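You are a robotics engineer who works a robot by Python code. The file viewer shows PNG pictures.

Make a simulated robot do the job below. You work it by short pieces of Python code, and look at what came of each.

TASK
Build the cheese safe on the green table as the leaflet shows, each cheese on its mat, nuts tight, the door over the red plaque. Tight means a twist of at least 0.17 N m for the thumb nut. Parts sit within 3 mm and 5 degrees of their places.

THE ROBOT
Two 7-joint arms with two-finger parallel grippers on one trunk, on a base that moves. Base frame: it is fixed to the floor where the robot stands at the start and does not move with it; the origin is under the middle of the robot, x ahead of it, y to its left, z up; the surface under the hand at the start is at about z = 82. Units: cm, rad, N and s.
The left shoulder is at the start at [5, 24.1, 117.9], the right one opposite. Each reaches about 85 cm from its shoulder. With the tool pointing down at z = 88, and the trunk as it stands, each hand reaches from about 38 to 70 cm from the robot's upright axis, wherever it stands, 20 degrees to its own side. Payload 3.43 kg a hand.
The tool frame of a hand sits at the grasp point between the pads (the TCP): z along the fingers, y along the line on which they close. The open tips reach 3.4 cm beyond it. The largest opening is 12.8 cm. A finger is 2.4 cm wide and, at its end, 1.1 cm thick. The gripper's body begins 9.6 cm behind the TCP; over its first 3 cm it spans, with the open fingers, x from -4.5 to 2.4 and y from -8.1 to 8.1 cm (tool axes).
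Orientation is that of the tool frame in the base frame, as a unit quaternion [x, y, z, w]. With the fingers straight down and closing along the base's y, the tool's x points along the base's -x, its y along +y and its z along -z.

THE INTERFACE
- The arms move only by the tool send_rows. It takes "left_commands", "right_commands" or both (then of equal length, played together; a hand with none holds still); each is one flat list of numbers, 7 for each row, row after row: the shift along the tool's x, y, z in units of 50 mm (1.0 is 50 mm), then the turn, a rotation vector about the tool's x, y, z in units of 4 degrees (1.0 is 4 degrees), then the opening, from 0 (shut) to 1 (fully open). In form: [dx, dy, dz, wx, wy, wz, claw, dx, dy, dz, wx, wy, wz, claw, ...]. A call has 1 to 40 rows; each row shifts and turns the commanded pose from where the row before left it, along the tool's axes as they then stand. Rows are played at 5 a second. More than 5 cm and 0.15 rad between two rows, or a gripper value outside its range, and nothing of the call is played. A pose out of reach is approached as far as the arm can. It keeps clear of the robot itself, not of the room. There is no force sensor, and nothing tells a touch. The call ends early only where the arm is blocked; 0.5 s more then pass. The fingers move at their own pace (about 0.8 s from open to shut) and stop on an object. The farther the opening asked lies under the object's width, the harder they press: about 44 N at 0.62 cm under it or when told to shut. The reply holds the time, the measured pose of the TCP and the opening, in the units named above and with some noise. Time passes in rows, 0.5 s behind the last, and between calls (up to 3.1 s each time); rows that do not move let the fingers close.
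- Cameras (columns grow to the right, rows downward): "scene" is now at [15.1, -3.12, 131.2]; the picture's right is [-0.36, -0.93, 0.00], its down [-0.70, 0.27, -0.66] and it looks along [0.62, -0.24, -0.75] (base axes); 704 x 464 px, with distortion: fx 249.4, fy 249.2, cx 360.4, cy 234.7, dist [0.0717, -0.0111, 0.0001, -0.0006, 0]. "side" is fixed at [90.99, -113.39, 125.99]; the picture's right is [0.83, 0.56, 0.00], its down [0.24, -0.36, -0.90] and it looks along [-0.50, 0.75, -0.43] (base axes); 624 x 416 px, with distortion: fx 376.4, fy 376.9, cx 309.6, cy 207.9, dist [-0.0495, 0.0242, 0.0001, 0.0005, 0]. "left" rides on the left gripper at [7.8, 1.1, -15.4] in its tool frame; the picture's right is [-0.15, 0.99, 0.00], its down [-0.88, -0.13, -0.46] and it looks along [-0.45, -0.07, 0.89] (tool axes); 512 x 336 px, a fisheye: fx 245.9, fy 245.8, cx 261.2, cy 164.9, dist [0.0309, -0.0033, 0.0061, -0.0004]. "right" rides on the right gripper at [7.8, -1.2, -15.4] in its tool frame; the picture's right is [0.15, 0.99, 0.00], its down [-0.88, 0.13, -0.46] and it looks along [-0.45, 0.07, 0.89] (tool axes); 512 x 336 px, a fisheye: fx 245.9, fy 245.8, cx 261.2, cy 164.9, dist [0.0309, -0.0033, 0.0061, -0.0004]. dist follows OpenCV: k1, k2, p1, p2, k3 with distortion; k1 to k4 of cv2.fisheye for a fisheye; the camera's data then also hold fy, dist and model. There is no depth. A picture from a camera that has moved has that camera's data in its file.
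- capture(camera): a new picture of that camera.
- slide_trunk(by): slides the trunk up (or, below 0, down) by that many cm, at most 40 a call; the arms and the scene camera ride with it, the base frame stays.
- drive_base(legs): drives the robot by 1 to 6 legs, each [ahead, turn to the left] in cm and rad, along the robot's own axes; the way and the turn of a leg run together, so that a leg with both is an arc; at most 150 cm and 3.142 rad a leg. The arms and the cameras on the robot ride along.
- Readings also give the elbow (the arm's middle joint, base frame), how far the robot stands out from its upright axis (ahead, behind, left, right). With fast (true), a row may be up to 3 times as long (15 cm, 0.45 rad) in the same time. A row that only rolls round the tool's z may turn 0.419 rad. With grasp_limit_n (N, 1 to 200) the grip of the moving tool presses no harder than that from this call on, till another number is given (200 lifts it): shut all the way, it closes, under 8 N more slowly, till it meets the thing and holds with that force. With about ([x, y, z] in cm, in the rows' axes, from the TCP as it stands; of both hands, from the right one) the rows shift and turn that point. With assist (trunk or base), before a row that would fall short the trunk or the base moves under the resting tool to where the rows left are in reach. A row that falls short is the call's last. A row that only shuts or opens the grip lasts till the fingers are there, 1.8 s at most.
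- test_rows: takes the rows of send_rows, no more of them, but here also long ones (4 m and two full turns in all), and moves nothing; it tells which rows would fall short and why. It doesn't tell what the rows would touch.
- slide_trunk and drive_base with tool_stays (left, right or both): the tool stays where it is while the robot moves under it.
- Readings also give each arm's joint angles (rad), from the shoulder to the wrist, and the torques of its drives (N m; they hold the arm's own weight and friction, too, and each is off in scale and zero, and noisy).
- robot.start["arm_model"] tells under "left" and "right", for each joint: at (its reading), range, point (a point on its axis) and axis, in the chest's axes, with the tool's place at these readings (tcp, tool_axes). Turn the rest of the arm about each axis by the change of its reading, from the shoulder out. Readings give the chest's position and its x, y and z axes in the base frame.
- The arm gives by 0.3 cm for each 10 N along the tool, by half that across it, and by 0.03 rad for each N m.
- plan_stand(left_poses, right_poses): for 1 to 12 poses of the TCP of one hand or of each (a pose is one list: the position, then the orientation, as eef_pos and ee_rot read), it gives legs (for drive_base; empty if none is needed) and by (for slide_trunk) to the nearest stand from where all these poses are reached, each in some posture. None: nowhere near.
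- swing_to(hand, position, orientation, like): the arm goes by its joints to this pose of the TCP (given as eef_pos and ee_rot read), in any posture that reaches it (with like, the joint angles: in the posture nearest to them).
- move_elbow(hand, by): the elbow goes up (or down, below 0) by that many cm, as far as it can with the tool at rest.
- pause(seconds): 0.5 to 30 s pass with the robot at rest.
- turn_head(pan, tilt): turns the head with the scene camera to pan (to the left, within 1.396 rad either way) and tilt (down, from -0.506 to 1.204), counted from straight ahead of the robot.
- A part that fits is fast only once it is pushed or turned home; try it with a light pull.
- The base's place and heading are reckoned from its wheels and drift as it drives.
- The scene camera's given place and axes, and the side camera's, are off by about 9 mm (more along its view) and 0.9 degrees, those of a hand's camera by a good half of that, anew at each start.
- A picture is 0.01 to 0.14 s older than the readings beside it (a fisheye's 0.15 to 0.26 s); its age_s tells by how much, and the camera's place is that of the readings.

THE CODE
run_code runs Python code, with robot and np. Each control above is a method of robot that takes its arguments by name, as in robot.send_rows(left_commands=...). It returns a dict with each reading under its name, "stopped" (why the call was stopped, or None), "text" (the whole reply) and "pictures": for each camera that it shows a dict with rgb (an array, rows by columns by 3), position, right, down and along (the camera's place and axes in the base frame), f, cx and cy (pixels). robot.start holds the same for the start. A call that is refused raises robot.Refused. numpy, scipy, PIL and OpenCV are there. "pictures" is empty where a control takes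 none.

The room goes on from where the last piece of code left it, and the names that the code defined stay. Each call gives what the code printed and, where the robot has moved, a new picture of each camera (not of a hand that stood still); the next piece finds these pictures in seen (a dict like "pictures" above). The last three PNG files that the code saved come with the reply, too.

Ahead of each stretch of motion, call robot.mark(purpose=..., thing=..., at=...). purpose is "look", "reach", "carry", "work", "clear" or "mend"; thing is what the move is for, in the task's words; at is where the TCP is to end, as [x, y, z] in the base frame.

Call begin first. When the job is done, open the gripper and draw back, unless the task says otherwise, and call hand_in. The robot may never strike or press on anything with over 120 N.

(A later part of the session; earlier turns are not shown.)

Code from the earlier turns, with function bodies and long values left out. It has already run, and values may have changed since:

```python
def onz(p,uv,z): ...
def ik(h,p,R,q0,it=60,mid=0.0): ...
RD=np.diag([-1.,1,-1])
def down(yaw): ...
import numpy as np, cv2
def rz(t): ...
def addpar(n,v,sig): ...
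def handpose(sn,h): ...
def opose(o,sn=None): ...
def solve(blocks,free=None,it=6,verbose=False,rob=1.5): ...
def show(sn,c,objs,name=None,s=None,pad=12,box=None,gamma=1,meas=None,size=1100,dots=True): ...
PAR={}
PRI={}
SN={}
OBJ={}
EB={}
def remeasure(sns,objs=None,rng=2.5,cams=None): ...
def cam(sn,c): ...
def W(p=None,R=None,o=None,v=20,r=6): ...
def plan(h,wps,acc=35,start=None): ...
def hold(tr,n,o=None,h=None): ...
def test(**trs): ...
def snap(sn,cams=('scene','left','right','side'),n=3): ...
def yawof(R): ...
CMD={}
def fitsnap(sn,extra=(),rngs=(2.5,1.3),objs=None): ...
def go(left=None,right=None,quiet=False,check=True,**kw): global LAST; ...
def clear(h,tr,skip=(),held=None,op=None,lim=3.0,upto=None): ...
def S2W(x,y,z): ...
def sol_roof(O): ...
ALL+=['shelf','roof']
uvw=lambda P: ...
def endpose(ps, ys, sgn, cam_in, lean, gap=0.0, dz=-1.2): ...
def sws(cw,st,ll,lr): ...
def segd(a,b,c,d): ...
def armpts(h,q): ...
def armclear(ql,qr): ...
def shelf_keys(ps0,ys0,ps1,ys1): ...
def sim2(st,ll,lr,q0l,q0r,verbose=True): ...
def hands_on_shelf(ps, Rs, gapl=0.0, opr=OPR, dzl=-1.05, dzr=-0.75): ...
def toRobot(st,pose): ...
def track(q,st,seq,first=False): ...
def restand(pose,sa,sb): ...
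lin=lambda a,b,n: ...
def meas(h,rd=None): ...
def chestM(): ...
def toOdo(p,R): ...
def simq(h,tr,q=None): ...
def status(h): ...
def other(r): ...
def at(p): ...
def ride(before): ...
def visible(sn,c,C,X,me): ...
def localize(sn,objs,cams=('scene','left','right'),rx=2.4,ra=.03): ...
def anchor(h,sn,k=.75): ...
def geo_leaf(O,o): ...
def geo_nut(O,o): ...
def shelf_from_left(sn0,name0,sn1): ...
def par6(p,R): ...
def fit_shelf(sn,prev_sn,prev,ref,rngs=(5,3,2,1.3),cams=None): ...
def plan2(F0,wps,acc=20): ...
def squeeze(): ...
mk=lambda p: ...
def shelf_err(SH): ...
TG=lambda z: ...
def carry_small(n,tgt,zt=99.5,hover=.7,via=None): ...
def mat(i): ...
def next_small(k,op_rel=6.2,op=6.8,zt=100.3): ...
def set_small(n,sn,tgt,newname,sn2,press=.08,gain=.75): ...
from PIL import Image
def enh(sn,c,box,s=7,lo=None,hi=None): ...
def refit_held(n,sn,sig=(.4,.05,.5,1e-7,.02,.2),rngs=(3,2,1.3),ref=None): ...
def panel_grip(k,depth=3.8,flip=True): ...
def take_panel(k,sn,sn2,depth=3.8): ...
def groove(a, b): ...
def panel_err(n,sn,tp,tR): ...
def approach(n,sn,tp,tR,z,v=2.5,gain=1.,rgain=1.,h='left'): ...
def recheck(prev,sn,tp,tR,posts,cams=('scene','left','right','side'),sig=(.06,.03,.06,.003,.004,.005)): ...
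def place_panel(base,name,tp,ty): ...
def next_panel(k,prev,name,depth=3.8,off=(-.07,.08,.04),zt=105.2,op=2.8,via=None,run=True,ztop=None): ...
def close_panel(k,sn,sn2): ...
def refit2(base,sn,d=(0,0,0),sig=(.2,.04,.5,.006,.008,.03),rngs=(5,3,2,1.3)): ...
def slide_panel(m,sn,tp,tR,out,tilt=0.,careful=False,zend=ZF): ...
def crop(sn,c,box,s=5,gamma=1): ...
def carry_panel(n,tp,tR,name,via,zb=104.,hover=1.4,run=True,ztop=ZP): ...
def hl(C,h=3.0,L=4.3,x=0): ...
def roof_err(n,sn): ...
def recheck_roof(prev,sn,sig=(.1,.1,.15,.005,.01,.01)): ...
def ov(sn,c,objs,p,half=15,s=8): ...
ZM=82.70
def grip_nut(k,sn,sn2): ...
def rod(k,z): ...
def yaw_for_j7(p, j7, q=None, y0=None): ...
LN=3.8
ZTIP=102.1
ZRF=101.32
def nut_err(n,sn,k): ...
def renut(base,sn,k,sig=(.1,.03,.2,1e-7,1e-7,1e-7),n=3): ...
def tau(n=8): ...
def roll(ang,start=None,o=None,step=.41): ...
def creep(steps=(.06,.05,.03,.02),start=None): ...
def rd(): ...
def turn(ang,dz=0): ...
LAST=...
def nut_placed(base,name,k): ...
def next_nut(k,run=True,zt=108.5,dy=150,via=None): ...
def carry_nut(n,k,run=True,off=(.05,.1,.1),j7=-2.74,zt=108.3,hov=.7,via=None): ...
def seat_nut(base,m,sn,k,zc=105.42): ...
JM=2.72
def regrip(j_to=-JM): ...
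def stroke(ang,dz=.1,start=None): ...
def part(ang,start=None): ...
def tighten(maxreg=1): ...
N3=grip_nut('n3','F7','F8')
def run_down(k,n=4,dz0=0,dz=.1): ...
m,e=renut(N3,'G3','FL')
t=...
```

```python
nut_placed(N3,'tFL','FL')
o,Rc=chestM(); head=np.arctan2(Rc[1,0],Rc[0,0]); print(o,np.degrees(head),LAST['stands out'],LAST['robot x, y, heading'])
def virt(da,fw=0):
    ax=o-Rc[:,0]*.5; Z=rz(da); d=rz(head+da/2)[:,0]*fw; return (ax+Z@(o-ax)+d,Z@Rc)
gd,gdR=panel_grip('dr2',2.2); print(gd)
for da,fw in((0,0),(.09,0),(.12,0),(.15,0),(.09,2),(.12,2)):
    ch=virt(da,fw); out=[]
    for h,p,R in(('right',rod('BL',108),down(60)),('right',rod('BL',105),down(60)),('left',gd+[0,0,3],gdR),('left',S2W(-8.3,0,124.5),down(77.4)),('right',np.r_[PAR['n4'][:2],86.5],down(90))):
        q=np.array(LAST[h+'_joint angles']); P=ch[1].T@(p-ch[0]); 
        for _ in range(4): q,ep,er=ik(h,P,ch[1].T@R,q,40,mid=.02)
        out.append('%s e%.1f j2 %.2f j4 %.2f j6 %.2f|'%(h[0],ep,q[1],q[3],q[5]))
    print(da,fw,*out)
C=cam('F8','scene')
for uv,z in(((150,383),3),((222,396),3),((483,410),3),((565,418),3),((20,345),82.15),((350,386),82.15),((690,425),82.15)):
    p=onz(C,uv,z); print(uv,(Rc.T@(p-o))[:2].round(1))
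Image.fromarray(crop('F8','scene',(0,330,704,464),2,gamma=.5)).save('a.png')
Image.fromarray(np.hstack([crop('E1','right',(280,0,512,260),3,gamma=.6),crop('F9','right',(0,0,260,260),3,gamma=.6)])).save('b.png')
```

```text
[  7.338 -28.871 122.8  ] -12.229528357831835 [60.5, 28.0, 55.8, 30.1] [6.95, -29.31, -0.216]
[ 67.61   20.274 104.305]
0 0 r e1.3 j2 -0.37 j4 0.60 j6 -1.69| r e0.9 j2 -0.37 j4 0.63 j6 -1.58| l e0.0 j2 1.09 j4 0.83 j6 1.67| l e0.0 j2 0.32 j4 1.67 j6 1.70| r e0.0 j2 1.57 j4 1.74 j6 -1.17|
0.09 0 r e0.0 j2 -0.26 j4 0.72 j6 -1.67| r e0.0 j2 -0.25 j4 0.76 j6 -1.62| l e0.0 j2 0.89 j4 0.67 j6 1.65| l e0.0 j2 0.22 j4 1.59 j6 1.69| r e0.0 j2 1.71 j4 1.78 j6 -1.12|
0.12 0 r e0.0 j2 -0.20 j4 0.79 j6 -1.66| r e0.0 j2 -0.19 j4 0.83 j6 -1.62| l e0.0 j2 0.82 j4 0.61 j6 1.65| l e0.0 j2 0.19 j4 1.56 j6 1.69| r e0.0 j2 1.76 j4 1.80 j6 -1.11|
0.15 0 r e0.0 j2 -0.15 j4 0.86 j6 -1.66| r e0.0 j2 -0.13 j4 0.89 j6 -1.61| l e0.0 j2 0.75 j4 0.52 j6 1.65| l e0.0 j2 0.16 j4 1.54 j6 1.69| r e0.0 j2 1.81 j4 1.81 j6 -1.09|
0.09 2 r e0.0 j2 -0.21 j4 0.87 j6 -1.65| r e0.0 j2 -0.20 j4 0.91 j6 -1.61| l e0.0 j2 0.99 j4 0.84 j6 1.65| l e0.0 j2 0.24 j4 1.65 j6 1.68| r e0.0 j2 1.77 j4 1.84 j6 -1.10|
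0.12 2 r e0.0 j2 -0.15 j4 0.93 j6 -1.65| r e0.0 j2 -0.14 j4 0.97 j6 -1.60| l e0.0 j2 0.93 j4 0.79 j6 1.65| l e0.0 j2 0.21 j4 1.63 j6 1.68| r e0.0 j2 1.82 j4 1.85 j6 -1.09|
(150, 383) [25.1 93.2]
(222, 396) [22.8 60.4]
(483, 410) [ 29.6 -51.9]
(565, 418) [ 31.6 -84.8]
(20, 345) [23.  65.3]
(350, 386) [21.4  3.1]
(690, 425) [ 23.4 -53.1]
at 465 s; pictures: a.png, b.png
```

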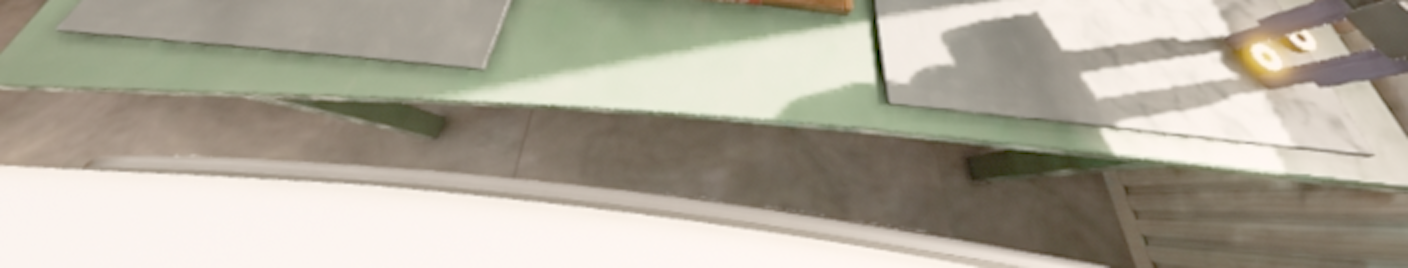

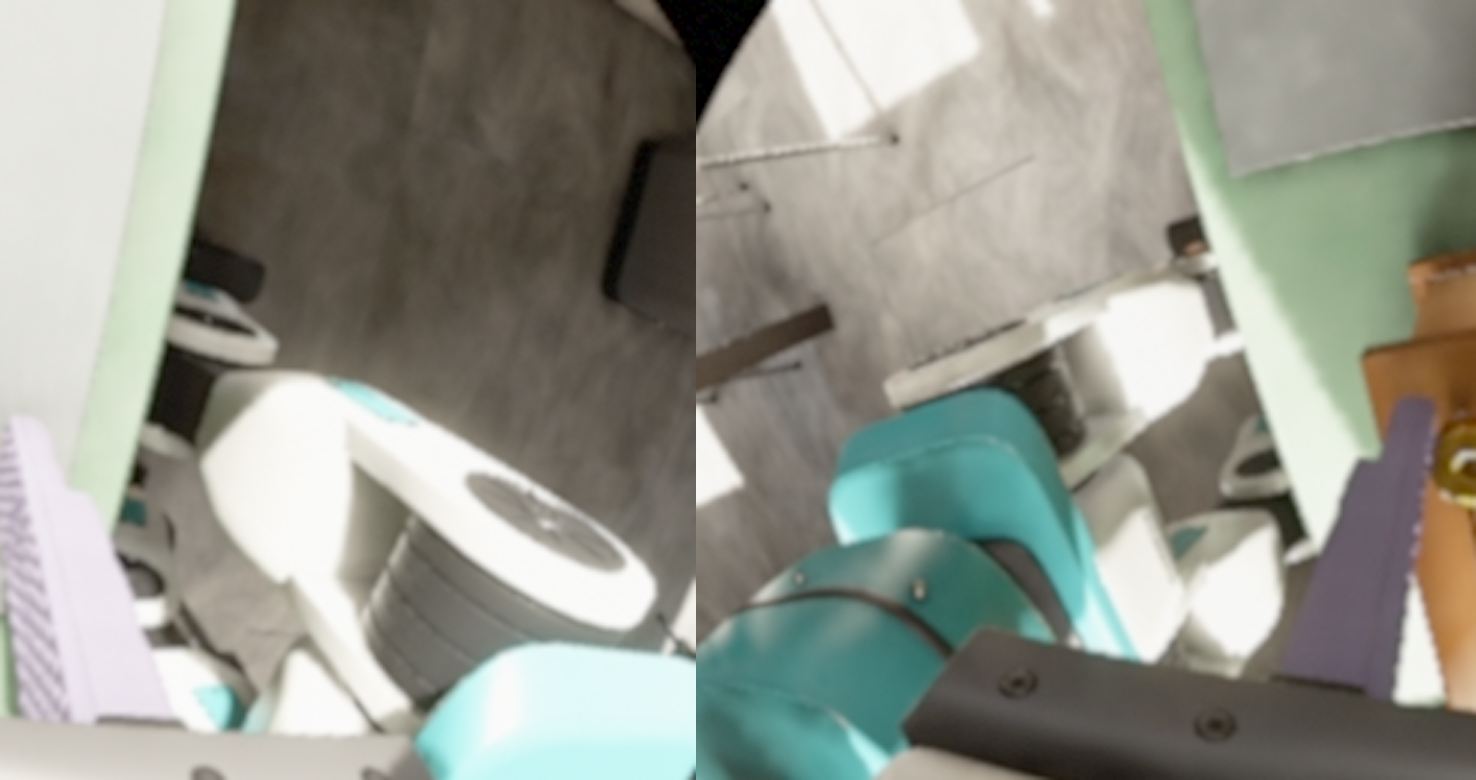

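```python
y0=yawof(CMD['right'][1]); print(y0)
def next_nut2(k,dy,vias,zt=108.8,off=(-.06,.1,-.28)):
    c=CMD['right']; rel=(c[0],c[1],3.6); CMD['right']=rel; y0=yawof(c[1]); gn=np.r_[PAR[k][:2],ZM+.38+3.4]-np.array(off)
    P=[np.r_[c[0][:2],zt]]+vias+[gn+[0,0,4]]; L=np.r_[0,np.cumsum([np.linalg.norm(b-a) for a,b in zip(P[:-1],P[1:])])]; L/=L[-1]
    tr=plan('right',[W(P[0],r=1.2,v=10)]+[W(p,down(y0+dy*f),r=(2 if f==1 else 6),v=22) for p,f in zip(P[1:],L[1:])]+[W(gn,v=6)],acc=30); q=simq('right',tr); res=clear('right',tr); CMD['right']=c
    assert all(v[0]>.25 or k_[1][0]=='t' for k_,v in res.items())
    robot.mark(purpose='clear',thing='thumb nut',at=at(np.r_[c[0][:2],zt])); go(right=[rel],quiet=True)
    robot.mark(purpose='reach',thing='thumb nut',at=at(gn)); go(right=hold(tr,1),grasp_limit_n=30)
next_nut2('n4',75-y0,[S2W(-8.3,-21,108.8)])
snap('G4',n=3); fitsnap('G4',['n4','tFL']); hp,hR=handpose('G4','right'); print(PAR['n4'],(hR@RD).T@(PAR['n4']-hp),'off',hp-CMD['right'][0],'tFL',PAR['tFL']-rod('FL',ZRF))
N4=grip_nut('n4','G4','G5')
Image.fromarray(np.hstack([ov('G5','right',[N4],opose(N4,'G5')[0]+[0,0,.6],half=20,s=10)]+[ov('G5',c_,['tFL'],rod('FL',102.2),half=20,s=10) for c_ in('scene','side')]+[ov('G4','left',['tFL'],rod('FL',102.2),half=20,s=10)])).save('b.png')
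```

```text
7.4453165799334355
 sim right rows 23 maxerr 0.00 margins [1.1  0.19 0.78 0.25 0.99 0.34 1.66] end [ 1.39  1.57 -1.79  1.74  1.5  -1.18 -1.34]
 clearances [(('fing', 'roofP'), (0.6, 0)), (('fing', 'tFL'), (0.7, 0)), (('fing', 'n4'), (0.7, 22)), (('fing', 'rods'), (1.5, 0)), (('fing', 'qFL'), (1.8, 0)), (('fing', 'pL'), (2.2, 0)), (('fing', 'tFR'), (2.8, 8))]
right t 470.5 at [ 30.07 -86.9   86.63] meas-cmd [ 0.    0.13 -0.13] rot(deg) [ 0.31 -0.13 -0.31] open 3.56 chest z 122.61 
   q [1.292, 1.571, -1.688, 1.74, 1.508, -1.178, -1.337] tau [5.41, 5.31, 7.83, -0.48, -0.04, 0.14, 0.06]
[ 30.004 -86.924  83.058] [-0.055  0.119 -3.527] off [ 0.055  0.109 -0.175] tFL [-0.012  0.045  0.321]
right t 472.0 at [ 30.12 -86.84  86.58] meas-cmd [ 0.15  0.19 -0.07] rot(deg) [ 0.27 -0.19 -0.29] open 2.1 chest z 122.61 
   q [1.29, 1.571, -1.689, 1.74, 1.506, -1.173, -1.337] tau [6.26, 4.93, 8.23, -0.78, -0.04, 0.08, -0.03]
in hand before squeeze [-0.129  0.093 -3.522]
n4h [-0.107 -0.012 -3.464]
at 472 s; pictures: scene, right, side, b.png
```

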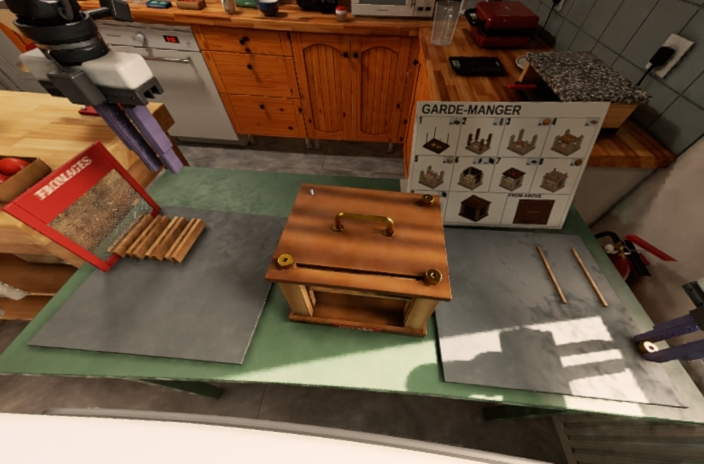

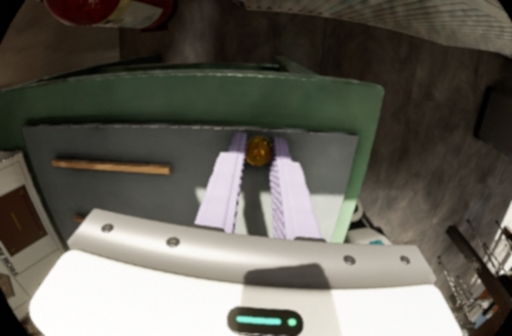

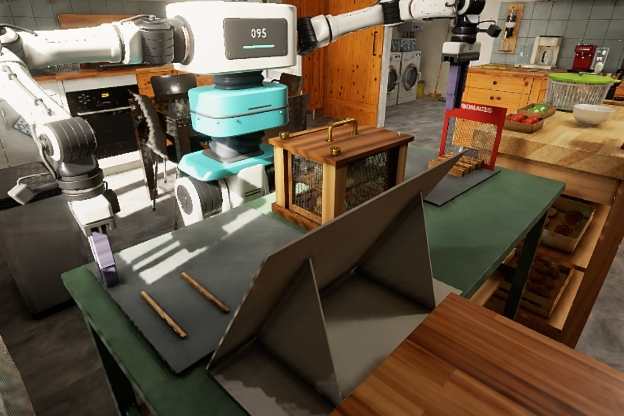

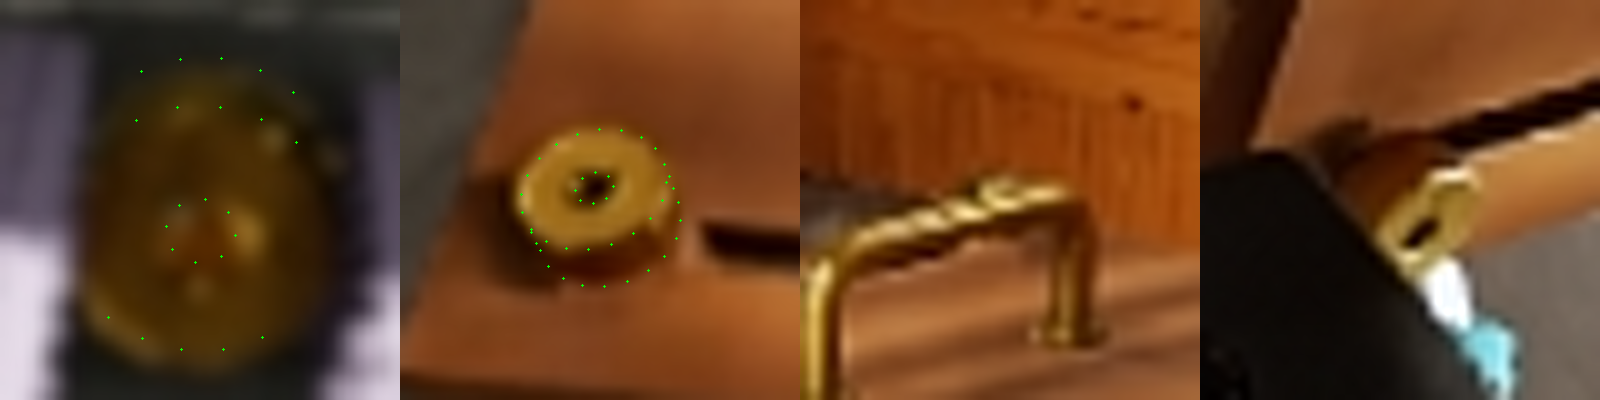

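```python
print(PRI['stand3'],PAR['stand3'])
c=CMD['right']; y0=yawof(c[1]); mid_=S2W(-9,-33,103)
tr=plan('right',[W(c[0]+[0,0,4],r=2,v=10),W(mid_,down(y0+55),v=18)],acc=25); simq('right',tr); res=clear('right',tr,held=N4,op=2.2)
robot.mark(purpose='carry',thing='thumb nut',at=at(rod('BL',105.6)))
go(right=tr)
before=chestM(); LAST=robot.drive_base(legs=[[0,.125]]); print(other(LAST),LAST['robot x, y, heading'])
STAND=4; addpar('stand4',PAR['stand3'],PRI['stand3'][1]); ride(before)
snap('G6',n=3); localize('G6',['safe','roofP','qFL','qFR','dr2','tFL','tFR','tBR'])
for h in CMD: status(h)
show('G6','scene',['safe','roofP','qFL','qFR','tFL','tFR','tBR'],name='a.png'); show('G6','left',['dr2'],name='b.png',size=800)
```

```text
(array([-0.133, -0.819, -0.014]), array([1.5 , 1.5 , 0.03])) [-0.091  0.581  0.004]
 sim right rows 12 maxerr 0.00 margins [1.42 0.95 0.89 0.23 1.19 0.31 1.5 ] end [ 1.55  1.3  -1.39  2.28  1.67 -1.69 -1.5 ]
 clearances []
right t 474.8 at [ 33.51 -64.9  102.91] meas-cmd [ 0.03  0.12 -0.09] rot(deg) [ 0.01 -0.48 -0.14] open 2.1 chest z 122.6 
   q [1.569, 1.307, -1.415, 2.292, 1.667, -1.681, -1.489] tau [8.64, 1.04, 7.6, -1.1, 0.03, 0.08, -0.01]
(None, []) [7.62, -29.16, -0.096]
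solve: N 21 rms 1.379 its 5
solve: N 21 rms 1.115 its 4
stand4 [-0.    -0.075  0.002] [-0.103  0.596  0.006]
left t 476.1 at [ 61.36   7.47 107.92] meas-cmd [-0.11 -0.01 -0.08] rot(deg) [-0.22 -0.21  0.15] open 2.72 chest z 122.6 
   q [2.063, 0.998, -2.023, 1.389, -1.309, 1.585, 0.326] tau [14.56, -5.17, 6.22, -1.1, 0.08, 0.07, 0.0]
right t 476.1 at [ 37.69 -61.48 102.88] meas-cmd [-0.03  0.07 -0.13] rot(deg) [ 0.09 -0.42 -0.33] open 2.1 chest z 122.6 
   q [1.566, 1.307, -1.415, 2.292, 1.665, -1.679, -1.489] tau [8.2, 0.15, 7.3, -1.06, -0.15, -0.07, 0.05]
at 476 s; pictures: scene, right, left, side, a.png, b.png
```

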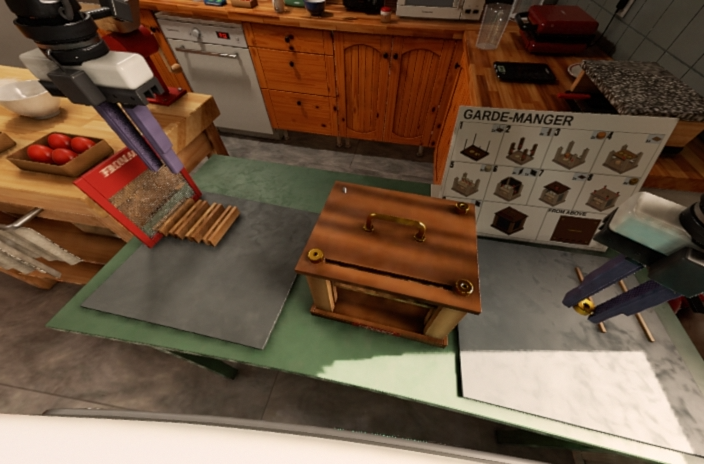

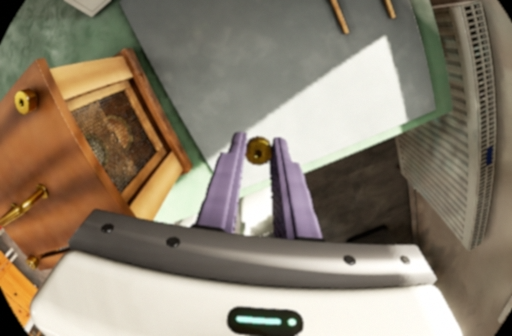

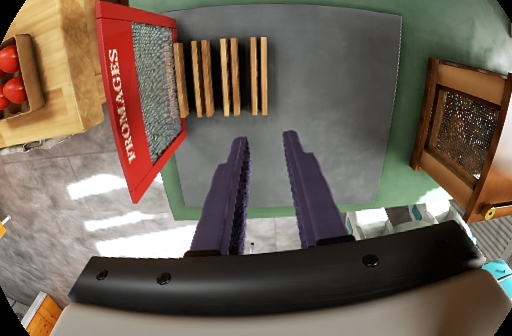

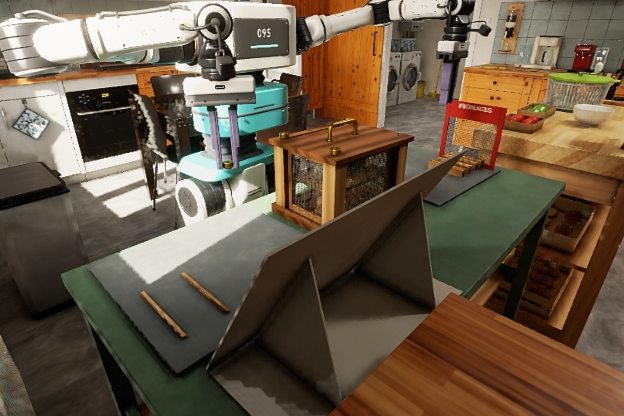

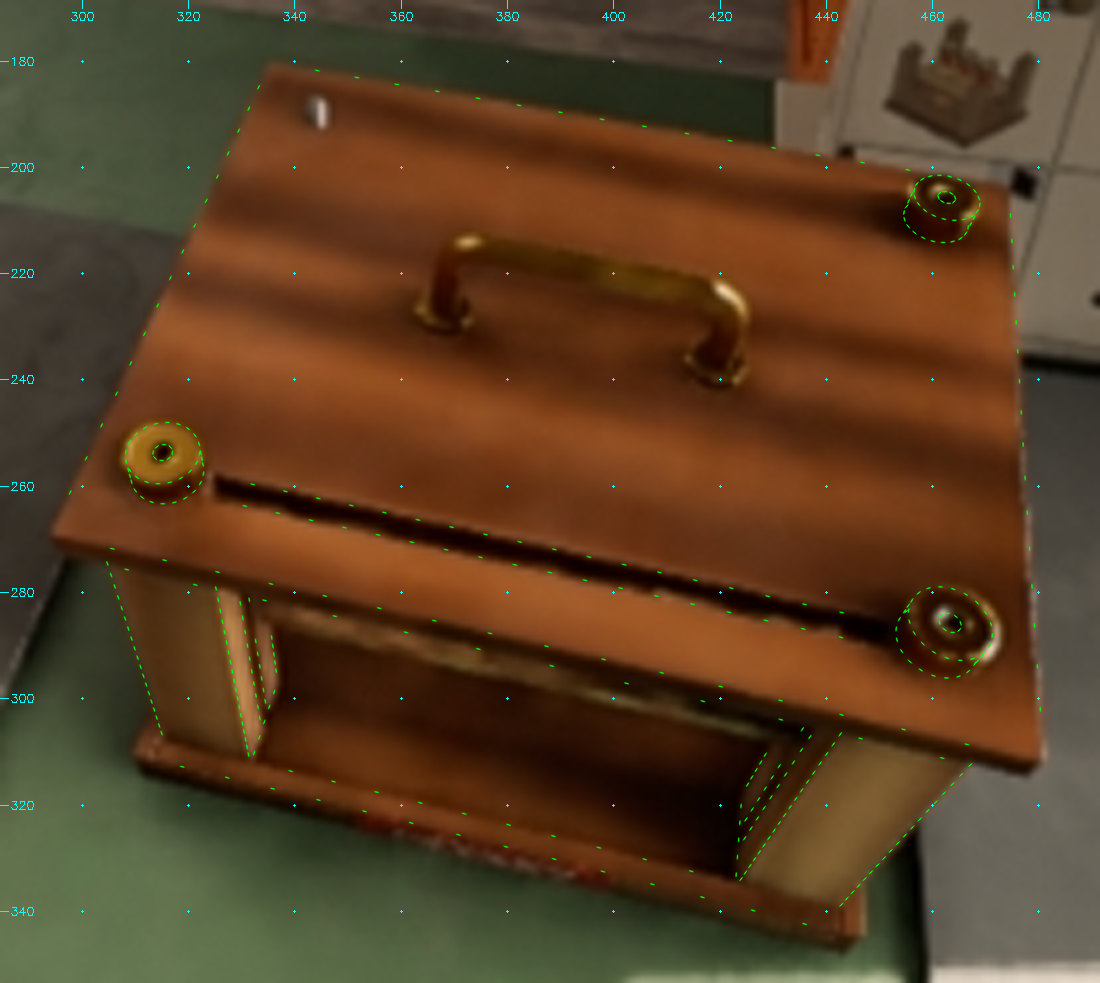

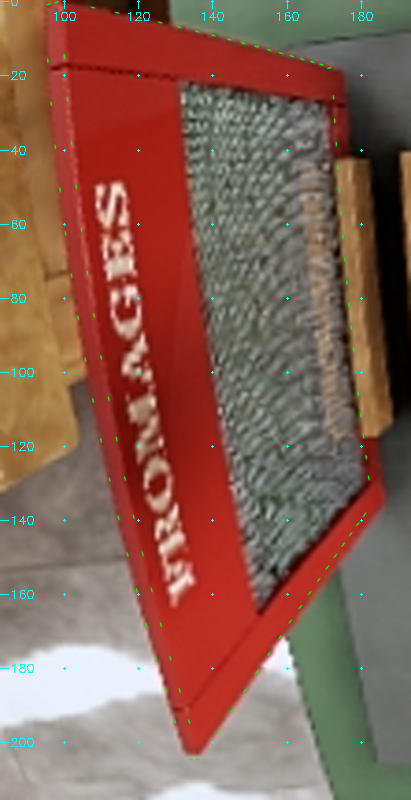

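```python
c=CMD['right']; y0=yawof(c[1]); y1,_=yaw_for_j7(rod('BL',106),-2.74); print(y0,y1)
hv=rod('BL',ZTIP+.8+LN+.14)-[.1,.05,0]
P=[c[0],S2W(1,-17,108.8),S2W(7.5,-2,108.8),np.r_[hv[:2],108.6]]; L=np.r_[0,np.cumsum([np.linalg.norm(b-a) for a,b in zip(P[:-1],P[1:])])]; L/=L[-1]
tr=plan('right',[W(p,down(y0+(y1-y0)*f),r=(1 if f==1 else 6),v=18) for p,f in zip(P[1:],L[1:])]+[W(hv,v=5)],acc=25); q=simq('right',tr); res=clear('right',tr,held=N4,op=2.2)
assert all(v[0]>.7 for v in res.values())
msg=test(right=tr+[(tr[-1][0]-[0,0,1.6],tr[-1][1],0)]+roll(5.4,(tr[-1][0]-[0,0,1.6],tr[-1][1],0))); print(msg); assert 'every row' in msg
go(right=hold(tr,2))
m,e=renut(N4,'G7','BL')
show('G7','right',[m,'roofP'],name='a.png',size=900); Image.fromarray(np.hstack([ov('G7',c_,[m,'rods'],rod('BL',102.7),half=20,s=10) for c_ in('scene','side','right')])).save('b.png')
```

```text
137.08977950047557 210.04032051482523
 sim right rows 17 maxerr 0.00 margins [1.23 0.21 1.05 0.24 1.12 0.24 0.26] end [ 1.71 -0.19 -1.52  0.82  1.66 -1.68 -2.74]
 clearances [(('held', 'rods'), (1.5, 16)), (('fing', 'rods'), (1.6, 16)), (('fing', 'roofP'), (2.1, 16)), (('held', 'roofP'), (2.1, 16)), (('fing', 'tBR'), (2.9, 8))]
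every row is in reach
right t 479.9 at [ 60.13 -25.68 106.93] meas-cmd [ 0.18 -0.07  0.09] rot(deg) [ 0.4  -0.42 -0.4 ] open 2.1 chest z 122.73 
   q [1.665, -0.185, -1.424, 0.834, 1.552, -1.719, -2.724] tau [18.88, 1.86, 6.69, -0.62, 0.02, -0.02, 0.05]
n4h_G7 [-0.001  0.001 -3.517] [0. 0. 0.] hand corr [-0.04   0.078 -0.004]
nut err [ 0.069 -0.008] hand z 106.92 meas z 106.93 tilt [ 0.41 -0.48] nut z 103.41
at 480 s; pictures: scene, right, side, a.png, b.png
```

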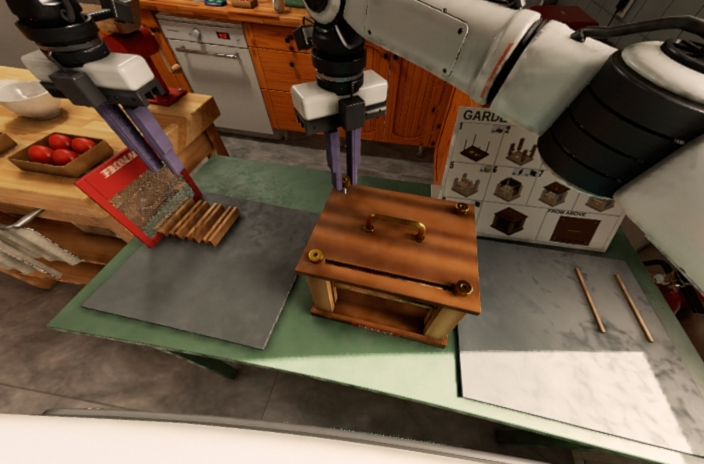

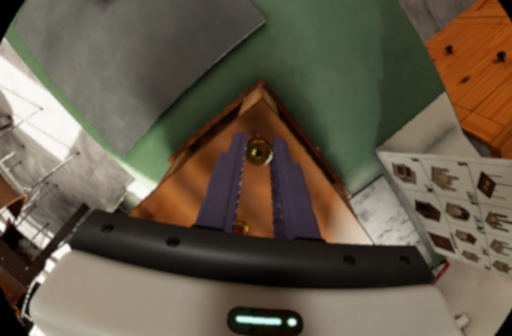

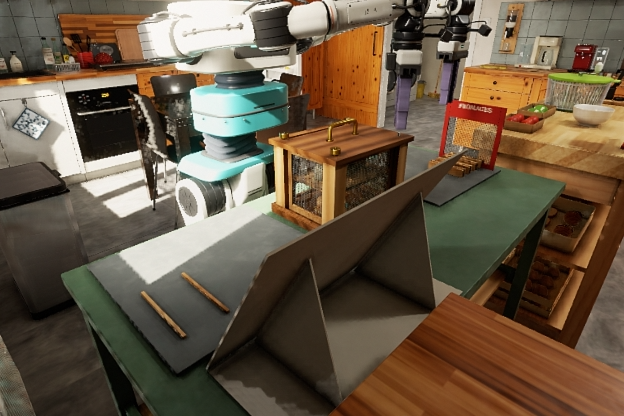

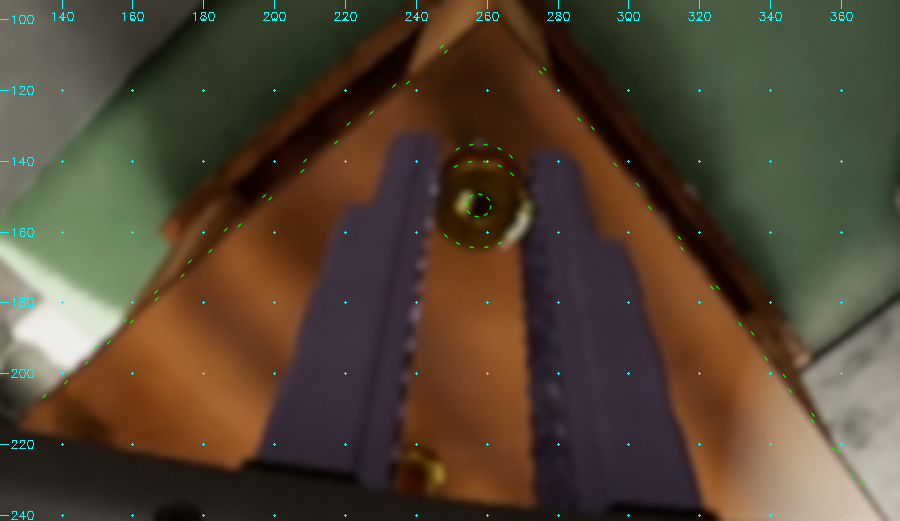

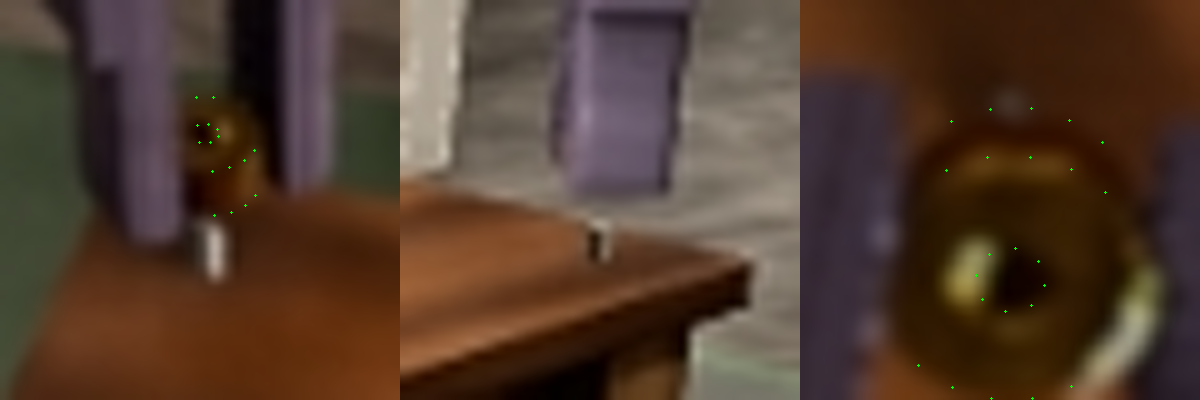

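```python
seat_nut(N4,m,'G7','BL',zc=105.42+.13)
m,e=renut(N4,'G8','BL')
Image.fromarray(np.hstack([ov('G8',c_,[m,'rods'],rod('BL',102.7),half=20,s=10) for c_ in('scene','side','right')])).save('b.png')
```

```text
e [0.124 0.033] corr [-0.085 -0.01 ]
right t 481.6 at [ 59.88 -25.68 106.14] meas-cmd [ 0.02 -0.06  0.68] rot(deg) [ 0.29 -0.62 -0.37] open 2.05 chest z 122.55 
   q [1.672, -0.183, -1.466, 0.838, 1.585, -1.7, -2.723] tau [11.59, 0.13, 3.23, -0.54, 0.09, 0.14, 0.01]
  j7 -2.723 tau7 0.01 tau1 11.6 tau3 3.2 open 2.05 z 106.14 (cmd 105.47) yawerr -0.37
n4h_G8 [-0.005  0.011 -3.469] [0. 0. 0.] hand corr [-0.011  0.055 -0.014]
nut err [-0.1   -0.133] hand z 106.13 meas z 106.14 tilt [-0.1  -0.24] nut z 102.66
at 482 s; pictures: scene, right, side, b.png
```

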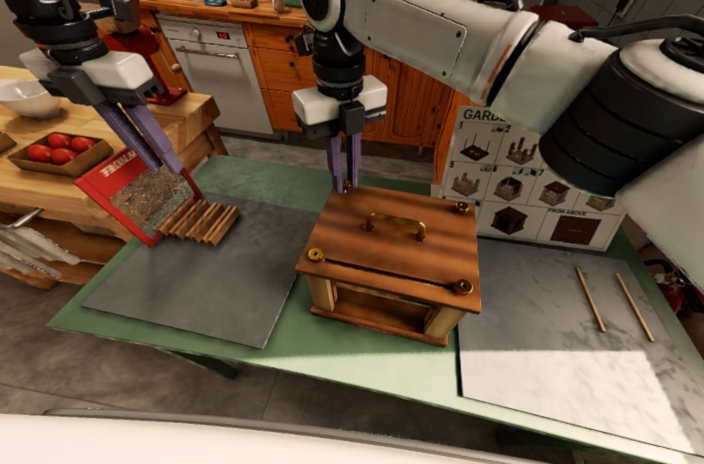

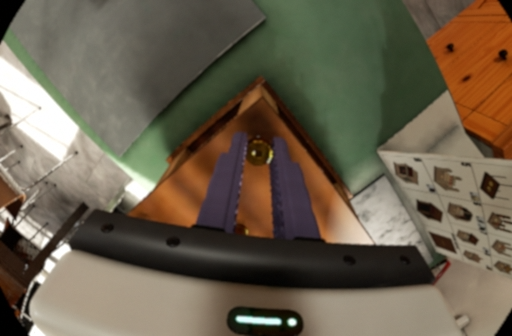

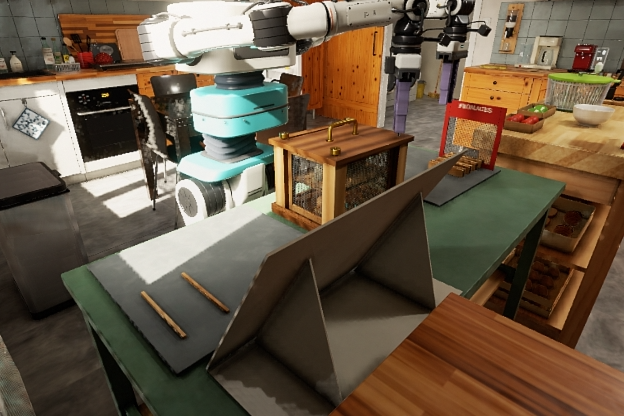

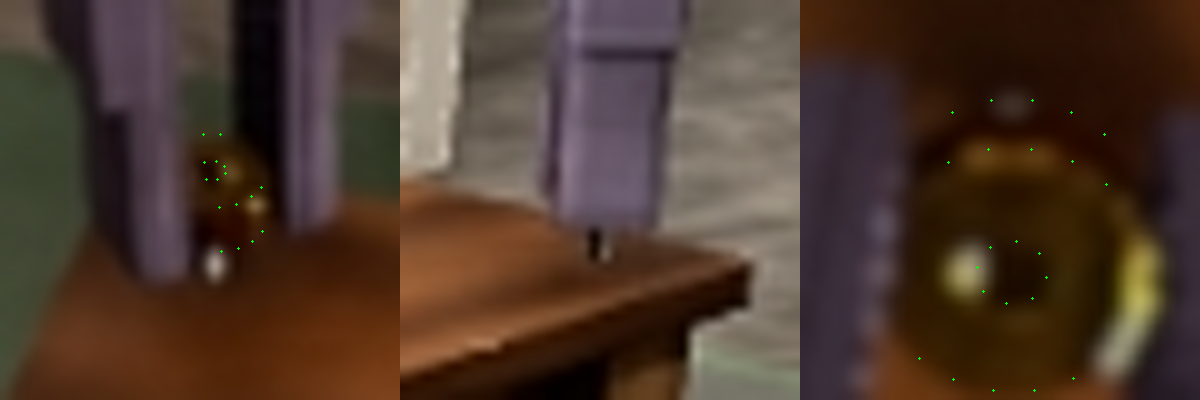

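```python
c=CMD['right']; robot.mark(purpose='mend',thing='thumb nut',at=at(rod('BL',105.7)))
d=np.r_[-e[:2]*.7,0]
go(right=hold(plan('right',[W(np.r_[c[0][:2],106.15],v=2,r=.05),W(np.r_[c[0][:2],106.15]+d,v=.7,r=.03),W(np.r_[c[0][:2],105.75]+d,v=1)],acc=8),1)); rd()
m,e=renut(N4,'G9','BL')
Image.fromarray(np.hstack([ov('G9',c_,[m,'rods'],rod('BL',102.7),half=20,s=10) for c_ in('scene','side','right')])).save('b.png')
```

```text
right t 483.3 at [ 60.05 -25.59 105.85] meas-cmd [ 0.11 -0.06  0.1 ] rot(deg) [ 0.16 -0.32 -0.47] open 2.05 chest z 122.41 
   q [1.669, -0.197, -1.466, 0.813, 1.581, -1.702, -2.731] tau [18.54, 1.99, 6.54, -0.75, 0.01, 0.1, 0.02]
  j7 -2.731 tau7 0.02 tau1 18.5 tau3 6.5 open 2.05 z 105.85 (cmd 105.75) yawerr -0.47
n4h_G9 [ 0.014  0.004 -3.474] [0. 0. 0.] hand corr [0.004 0.097 0.009]
nut err [0.015 0.072] hand z 105.84 meas z 105.85 tilt [-0.2   0.09] nut z 102.37
at 483 s; pictures: scene, side, b.png
```

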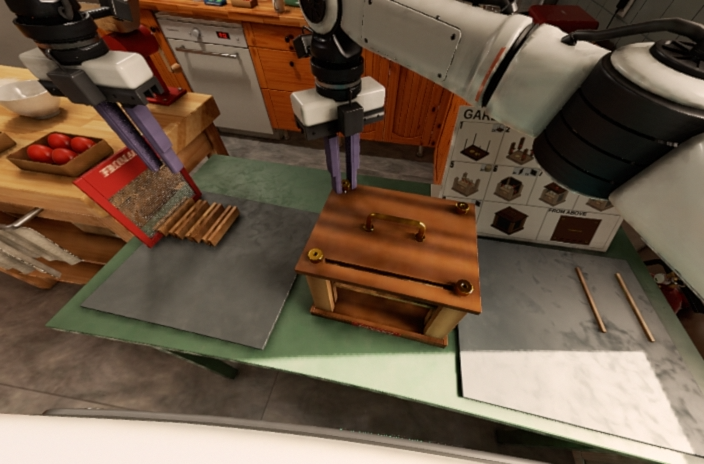

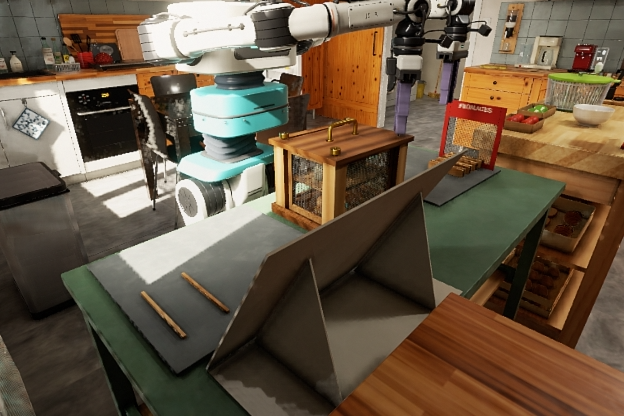

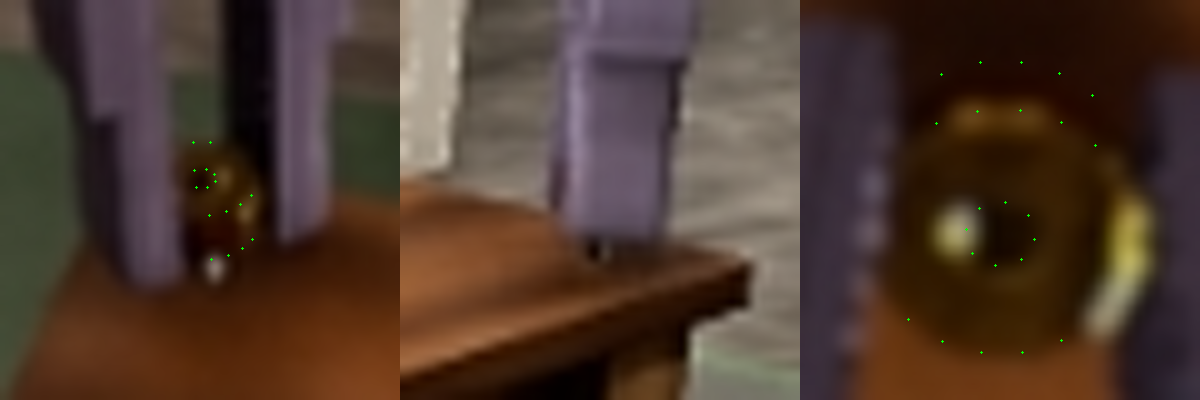

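```python
c=CMD['right']; robot.mark(purpose='work',thing='thumb nut',at=at(rod('BL',105.1)))
go(right=plan('right',[W(c[0]-[0,0,.28],v=1.2)],acc=8),quiet=True); rd()
t=run_down('BL',n=1,dz0=0)
m,e=renut(N4,'H1','BL')
Image.fromarray(np.hstack([ov('H1',c_,[m,'rods'],rod('BL',102.7),half=20,s=10) for c_ in('scene','side','right')])).save('b.png')
```

```text
j7 -2.733 tau7 0.06 tau1 17.4 tau3 5.8 open 2.06 z 105.50 (cmd 105.47) yawerr -0.47
  j7 2.723 tau7 0.10 tau1 18.5 tau3 6.0 open 2.06 z 105.45 (cmd 105.47) yawerr -0.51
n4h_H1 [-0.141 -0.013 -3.339] [0. 0. 0.] hand corr [-0.004 -0.039  0.046]
nut err [-0.034  0.089] hand z 105.51 meas z 105.45 tilt [-0.03  0.22] nut z 102.17
at 488 s; pictures: scene, right, side, b.png
```

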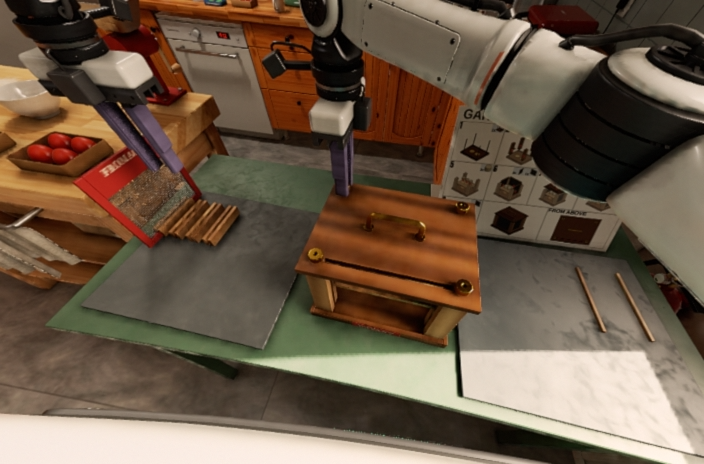

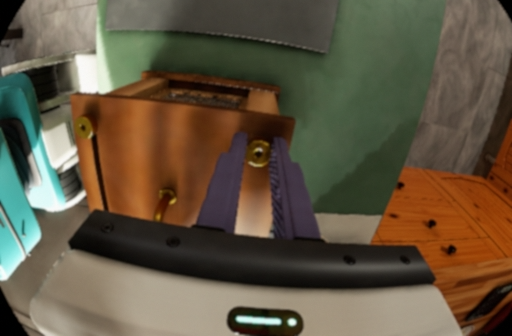

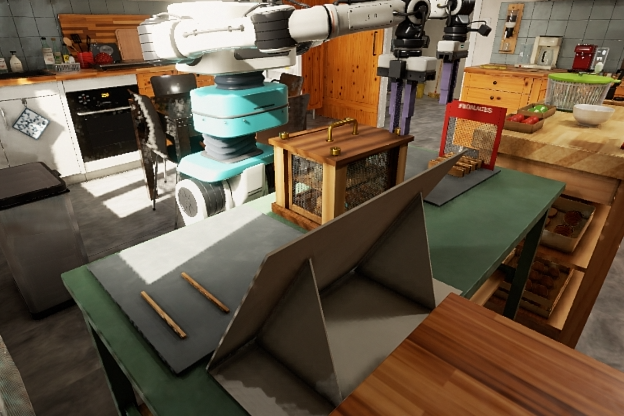

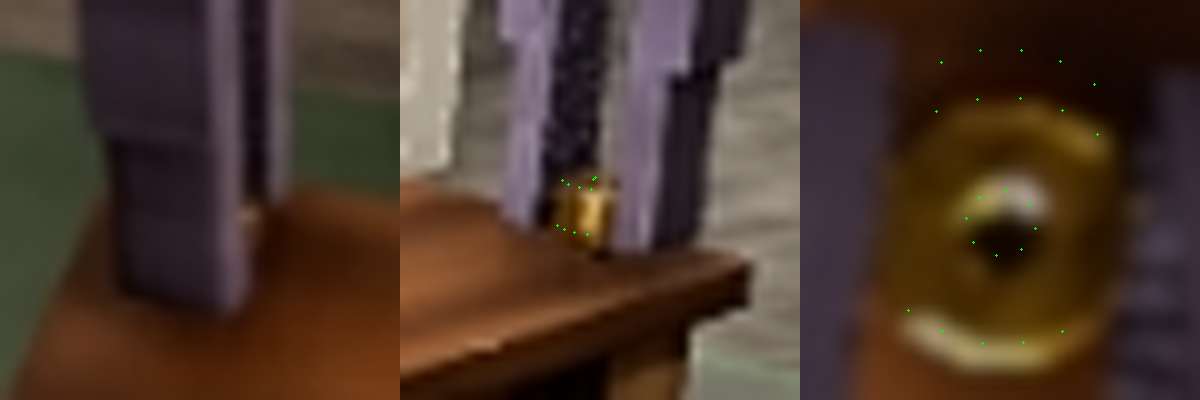

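```python
for i in range(3):
    rg=regrip(); go(right=rg+stroke(2*JM-.05,dz=0.12,start=rg[-1]),check=False,quiet=True); t=rd()
    if t>.2: break
t=tighten(); print(t)
while .15<t<.35 and LAST['right_joint angles'][6]<2.6:
    go(right=creep((.1,.07,.04,.04)),check=False,quiet=True); t=rd()
m,e=renut(N4,'H2','BL')
Image.fromarray(np.hstack([ov('H2',c_,[m,'rods'],rod('BL',102.7),half=20,s=10) for c_ in('scene','side','right')])).save('b.png')
```

```text
j7 2.663 tau7 0.08 tau1 18.2 tau3 4.6 open 2.06 z 105.39 (cmd 105.35) yawerr -0.10
  j7 2.676 tau7 0.03 tau1 18.5 tau3 6.3 open 2.06 z 105.25 (cmd 105.23) yawerr -0.47
  j7 2.670 tau7 0.02 tau1 16.8 tau3 5.7 open 2.06 z 105.20 (cmd 105.11) yawerr -0.50
  j7 -0.867 tau7 0.06 tau1 18.1 tau3 7.0 open 2.13 z 105.19 (cmd 105.11) yawerr -0.23
  j7 0.869 tau7 0.21 tau1 18.9 tau3 7.0 open 2.13 z 105.14 (cmd 105.11) yawerr 0.28
  j7 0.993 tau7 0.36 tau1 19.6 tau3 7.4 open 2.13 z 105.01 (cmd 105.11) yawerr 0.16
0.36
n4h_H2 [ 0.018  0.007 -3.61 ] [0. 0. 0.] hand corr [0.083 0.043 0.151]
nut err [0.038 0.077] hand z 105.21 meas z 105.01 tilt [-0.13  0.48] nut z 101.6
at 521 s; pictures: scene, right, side, b.png
```

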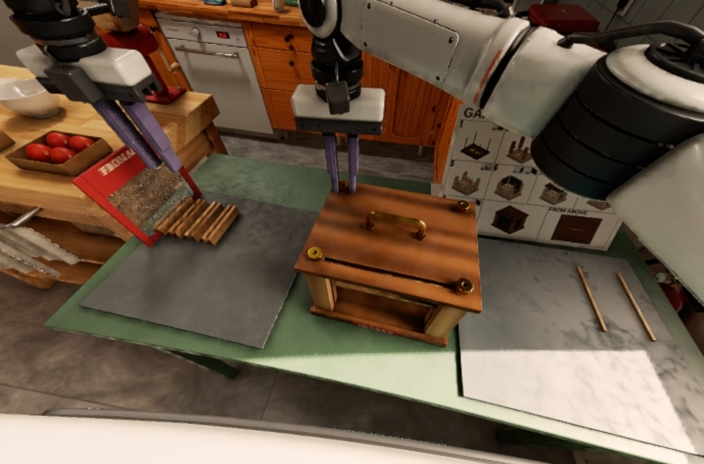

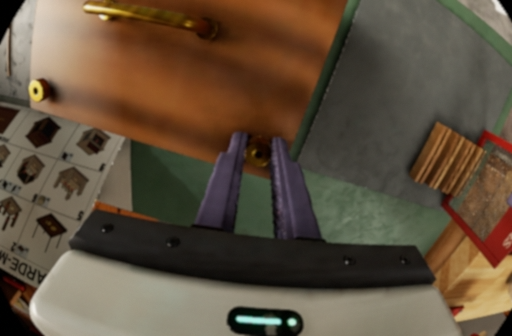

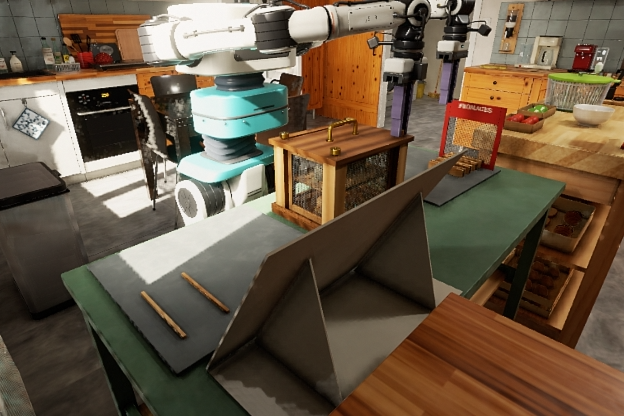

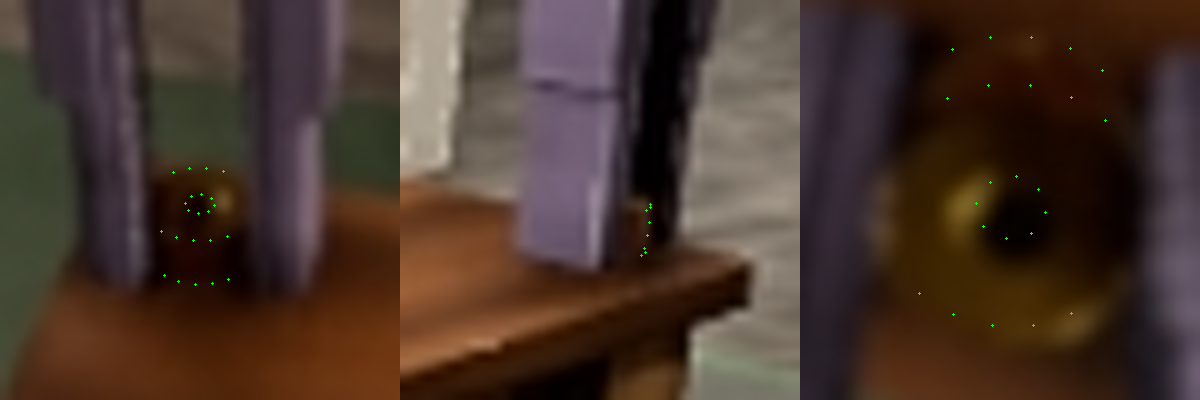

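```python
go(right=creep((.05,.04,.04)),check=False,quiet=True); t=rd()
nut_placed(N4,'tBL','BL')
# refit the door with the newest views
addpar('dr3',PAR['dr2'].copy(),[.3,.3,.1,.02,.03,.02]); OBJ['dr3']=dict(OBJ['dr'],par=['dr3']+OBJ['dr']['par'][1:]); ALL[ALL.index('dr2')]='dr3'
use=['D2','G4','G6','G7','H1','H2']
for s_ in use:
    SN[s_]['objs']=['dr3' if o=='dr2' else o for o in SN[s_]['objs']]
for k in list(EB):
    if k[0] in use and k[2]=='dr2': EB.pop(k)
dd=OBJ['dr']['par'][1]; print(dd,PAR[dd],PRI[dd])
for rg in(4,2,1.3):
    remeasure(use,['dr3'],rng=rg); solve([b for b in EB.values() if b['o']=='dr3'],free=lambda n:n in('dr3',dd),it=5,verbose=True)
print(PAR['dr3'][:3],np.degrees(PAR['dr3'][3:]),PAR[dd])
show('H2','left',['dr3'],name='a.png',size=900); show('G6','side',['dr3'],name='b.png',size=700); show('H2','scene',['dr3'],name='c.png',size=700)
```

```text
j7 1.122 tau7 0.32 tau1 18.7 tau3 6.7 open 2.16 z 105.12 (cmd 105.11) yawerr 0.49
ddoor [10.019  0.233 20.257  1.8    1.8    1.8  ] (array([10.059,  0.28 , 20.277,  1.8  ,  1.8  ,  1.8  ]), array([0.3, 0.1, 0.5, 0. , 0. , 0. ]))
solve: N 12 rms 1.832 its 5
solve: N 12 rms 1.558 its 5
solve: N 12 rms 1.306 its 5
[67.983 20.812 82.526] [-12.888   1.511  -0.6  ] [ 9.991  0.285 20.611  1.8    1.8    1.8  ]
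at 522 s; pictures: scene, right, side, a.png, b.png, c.png
```

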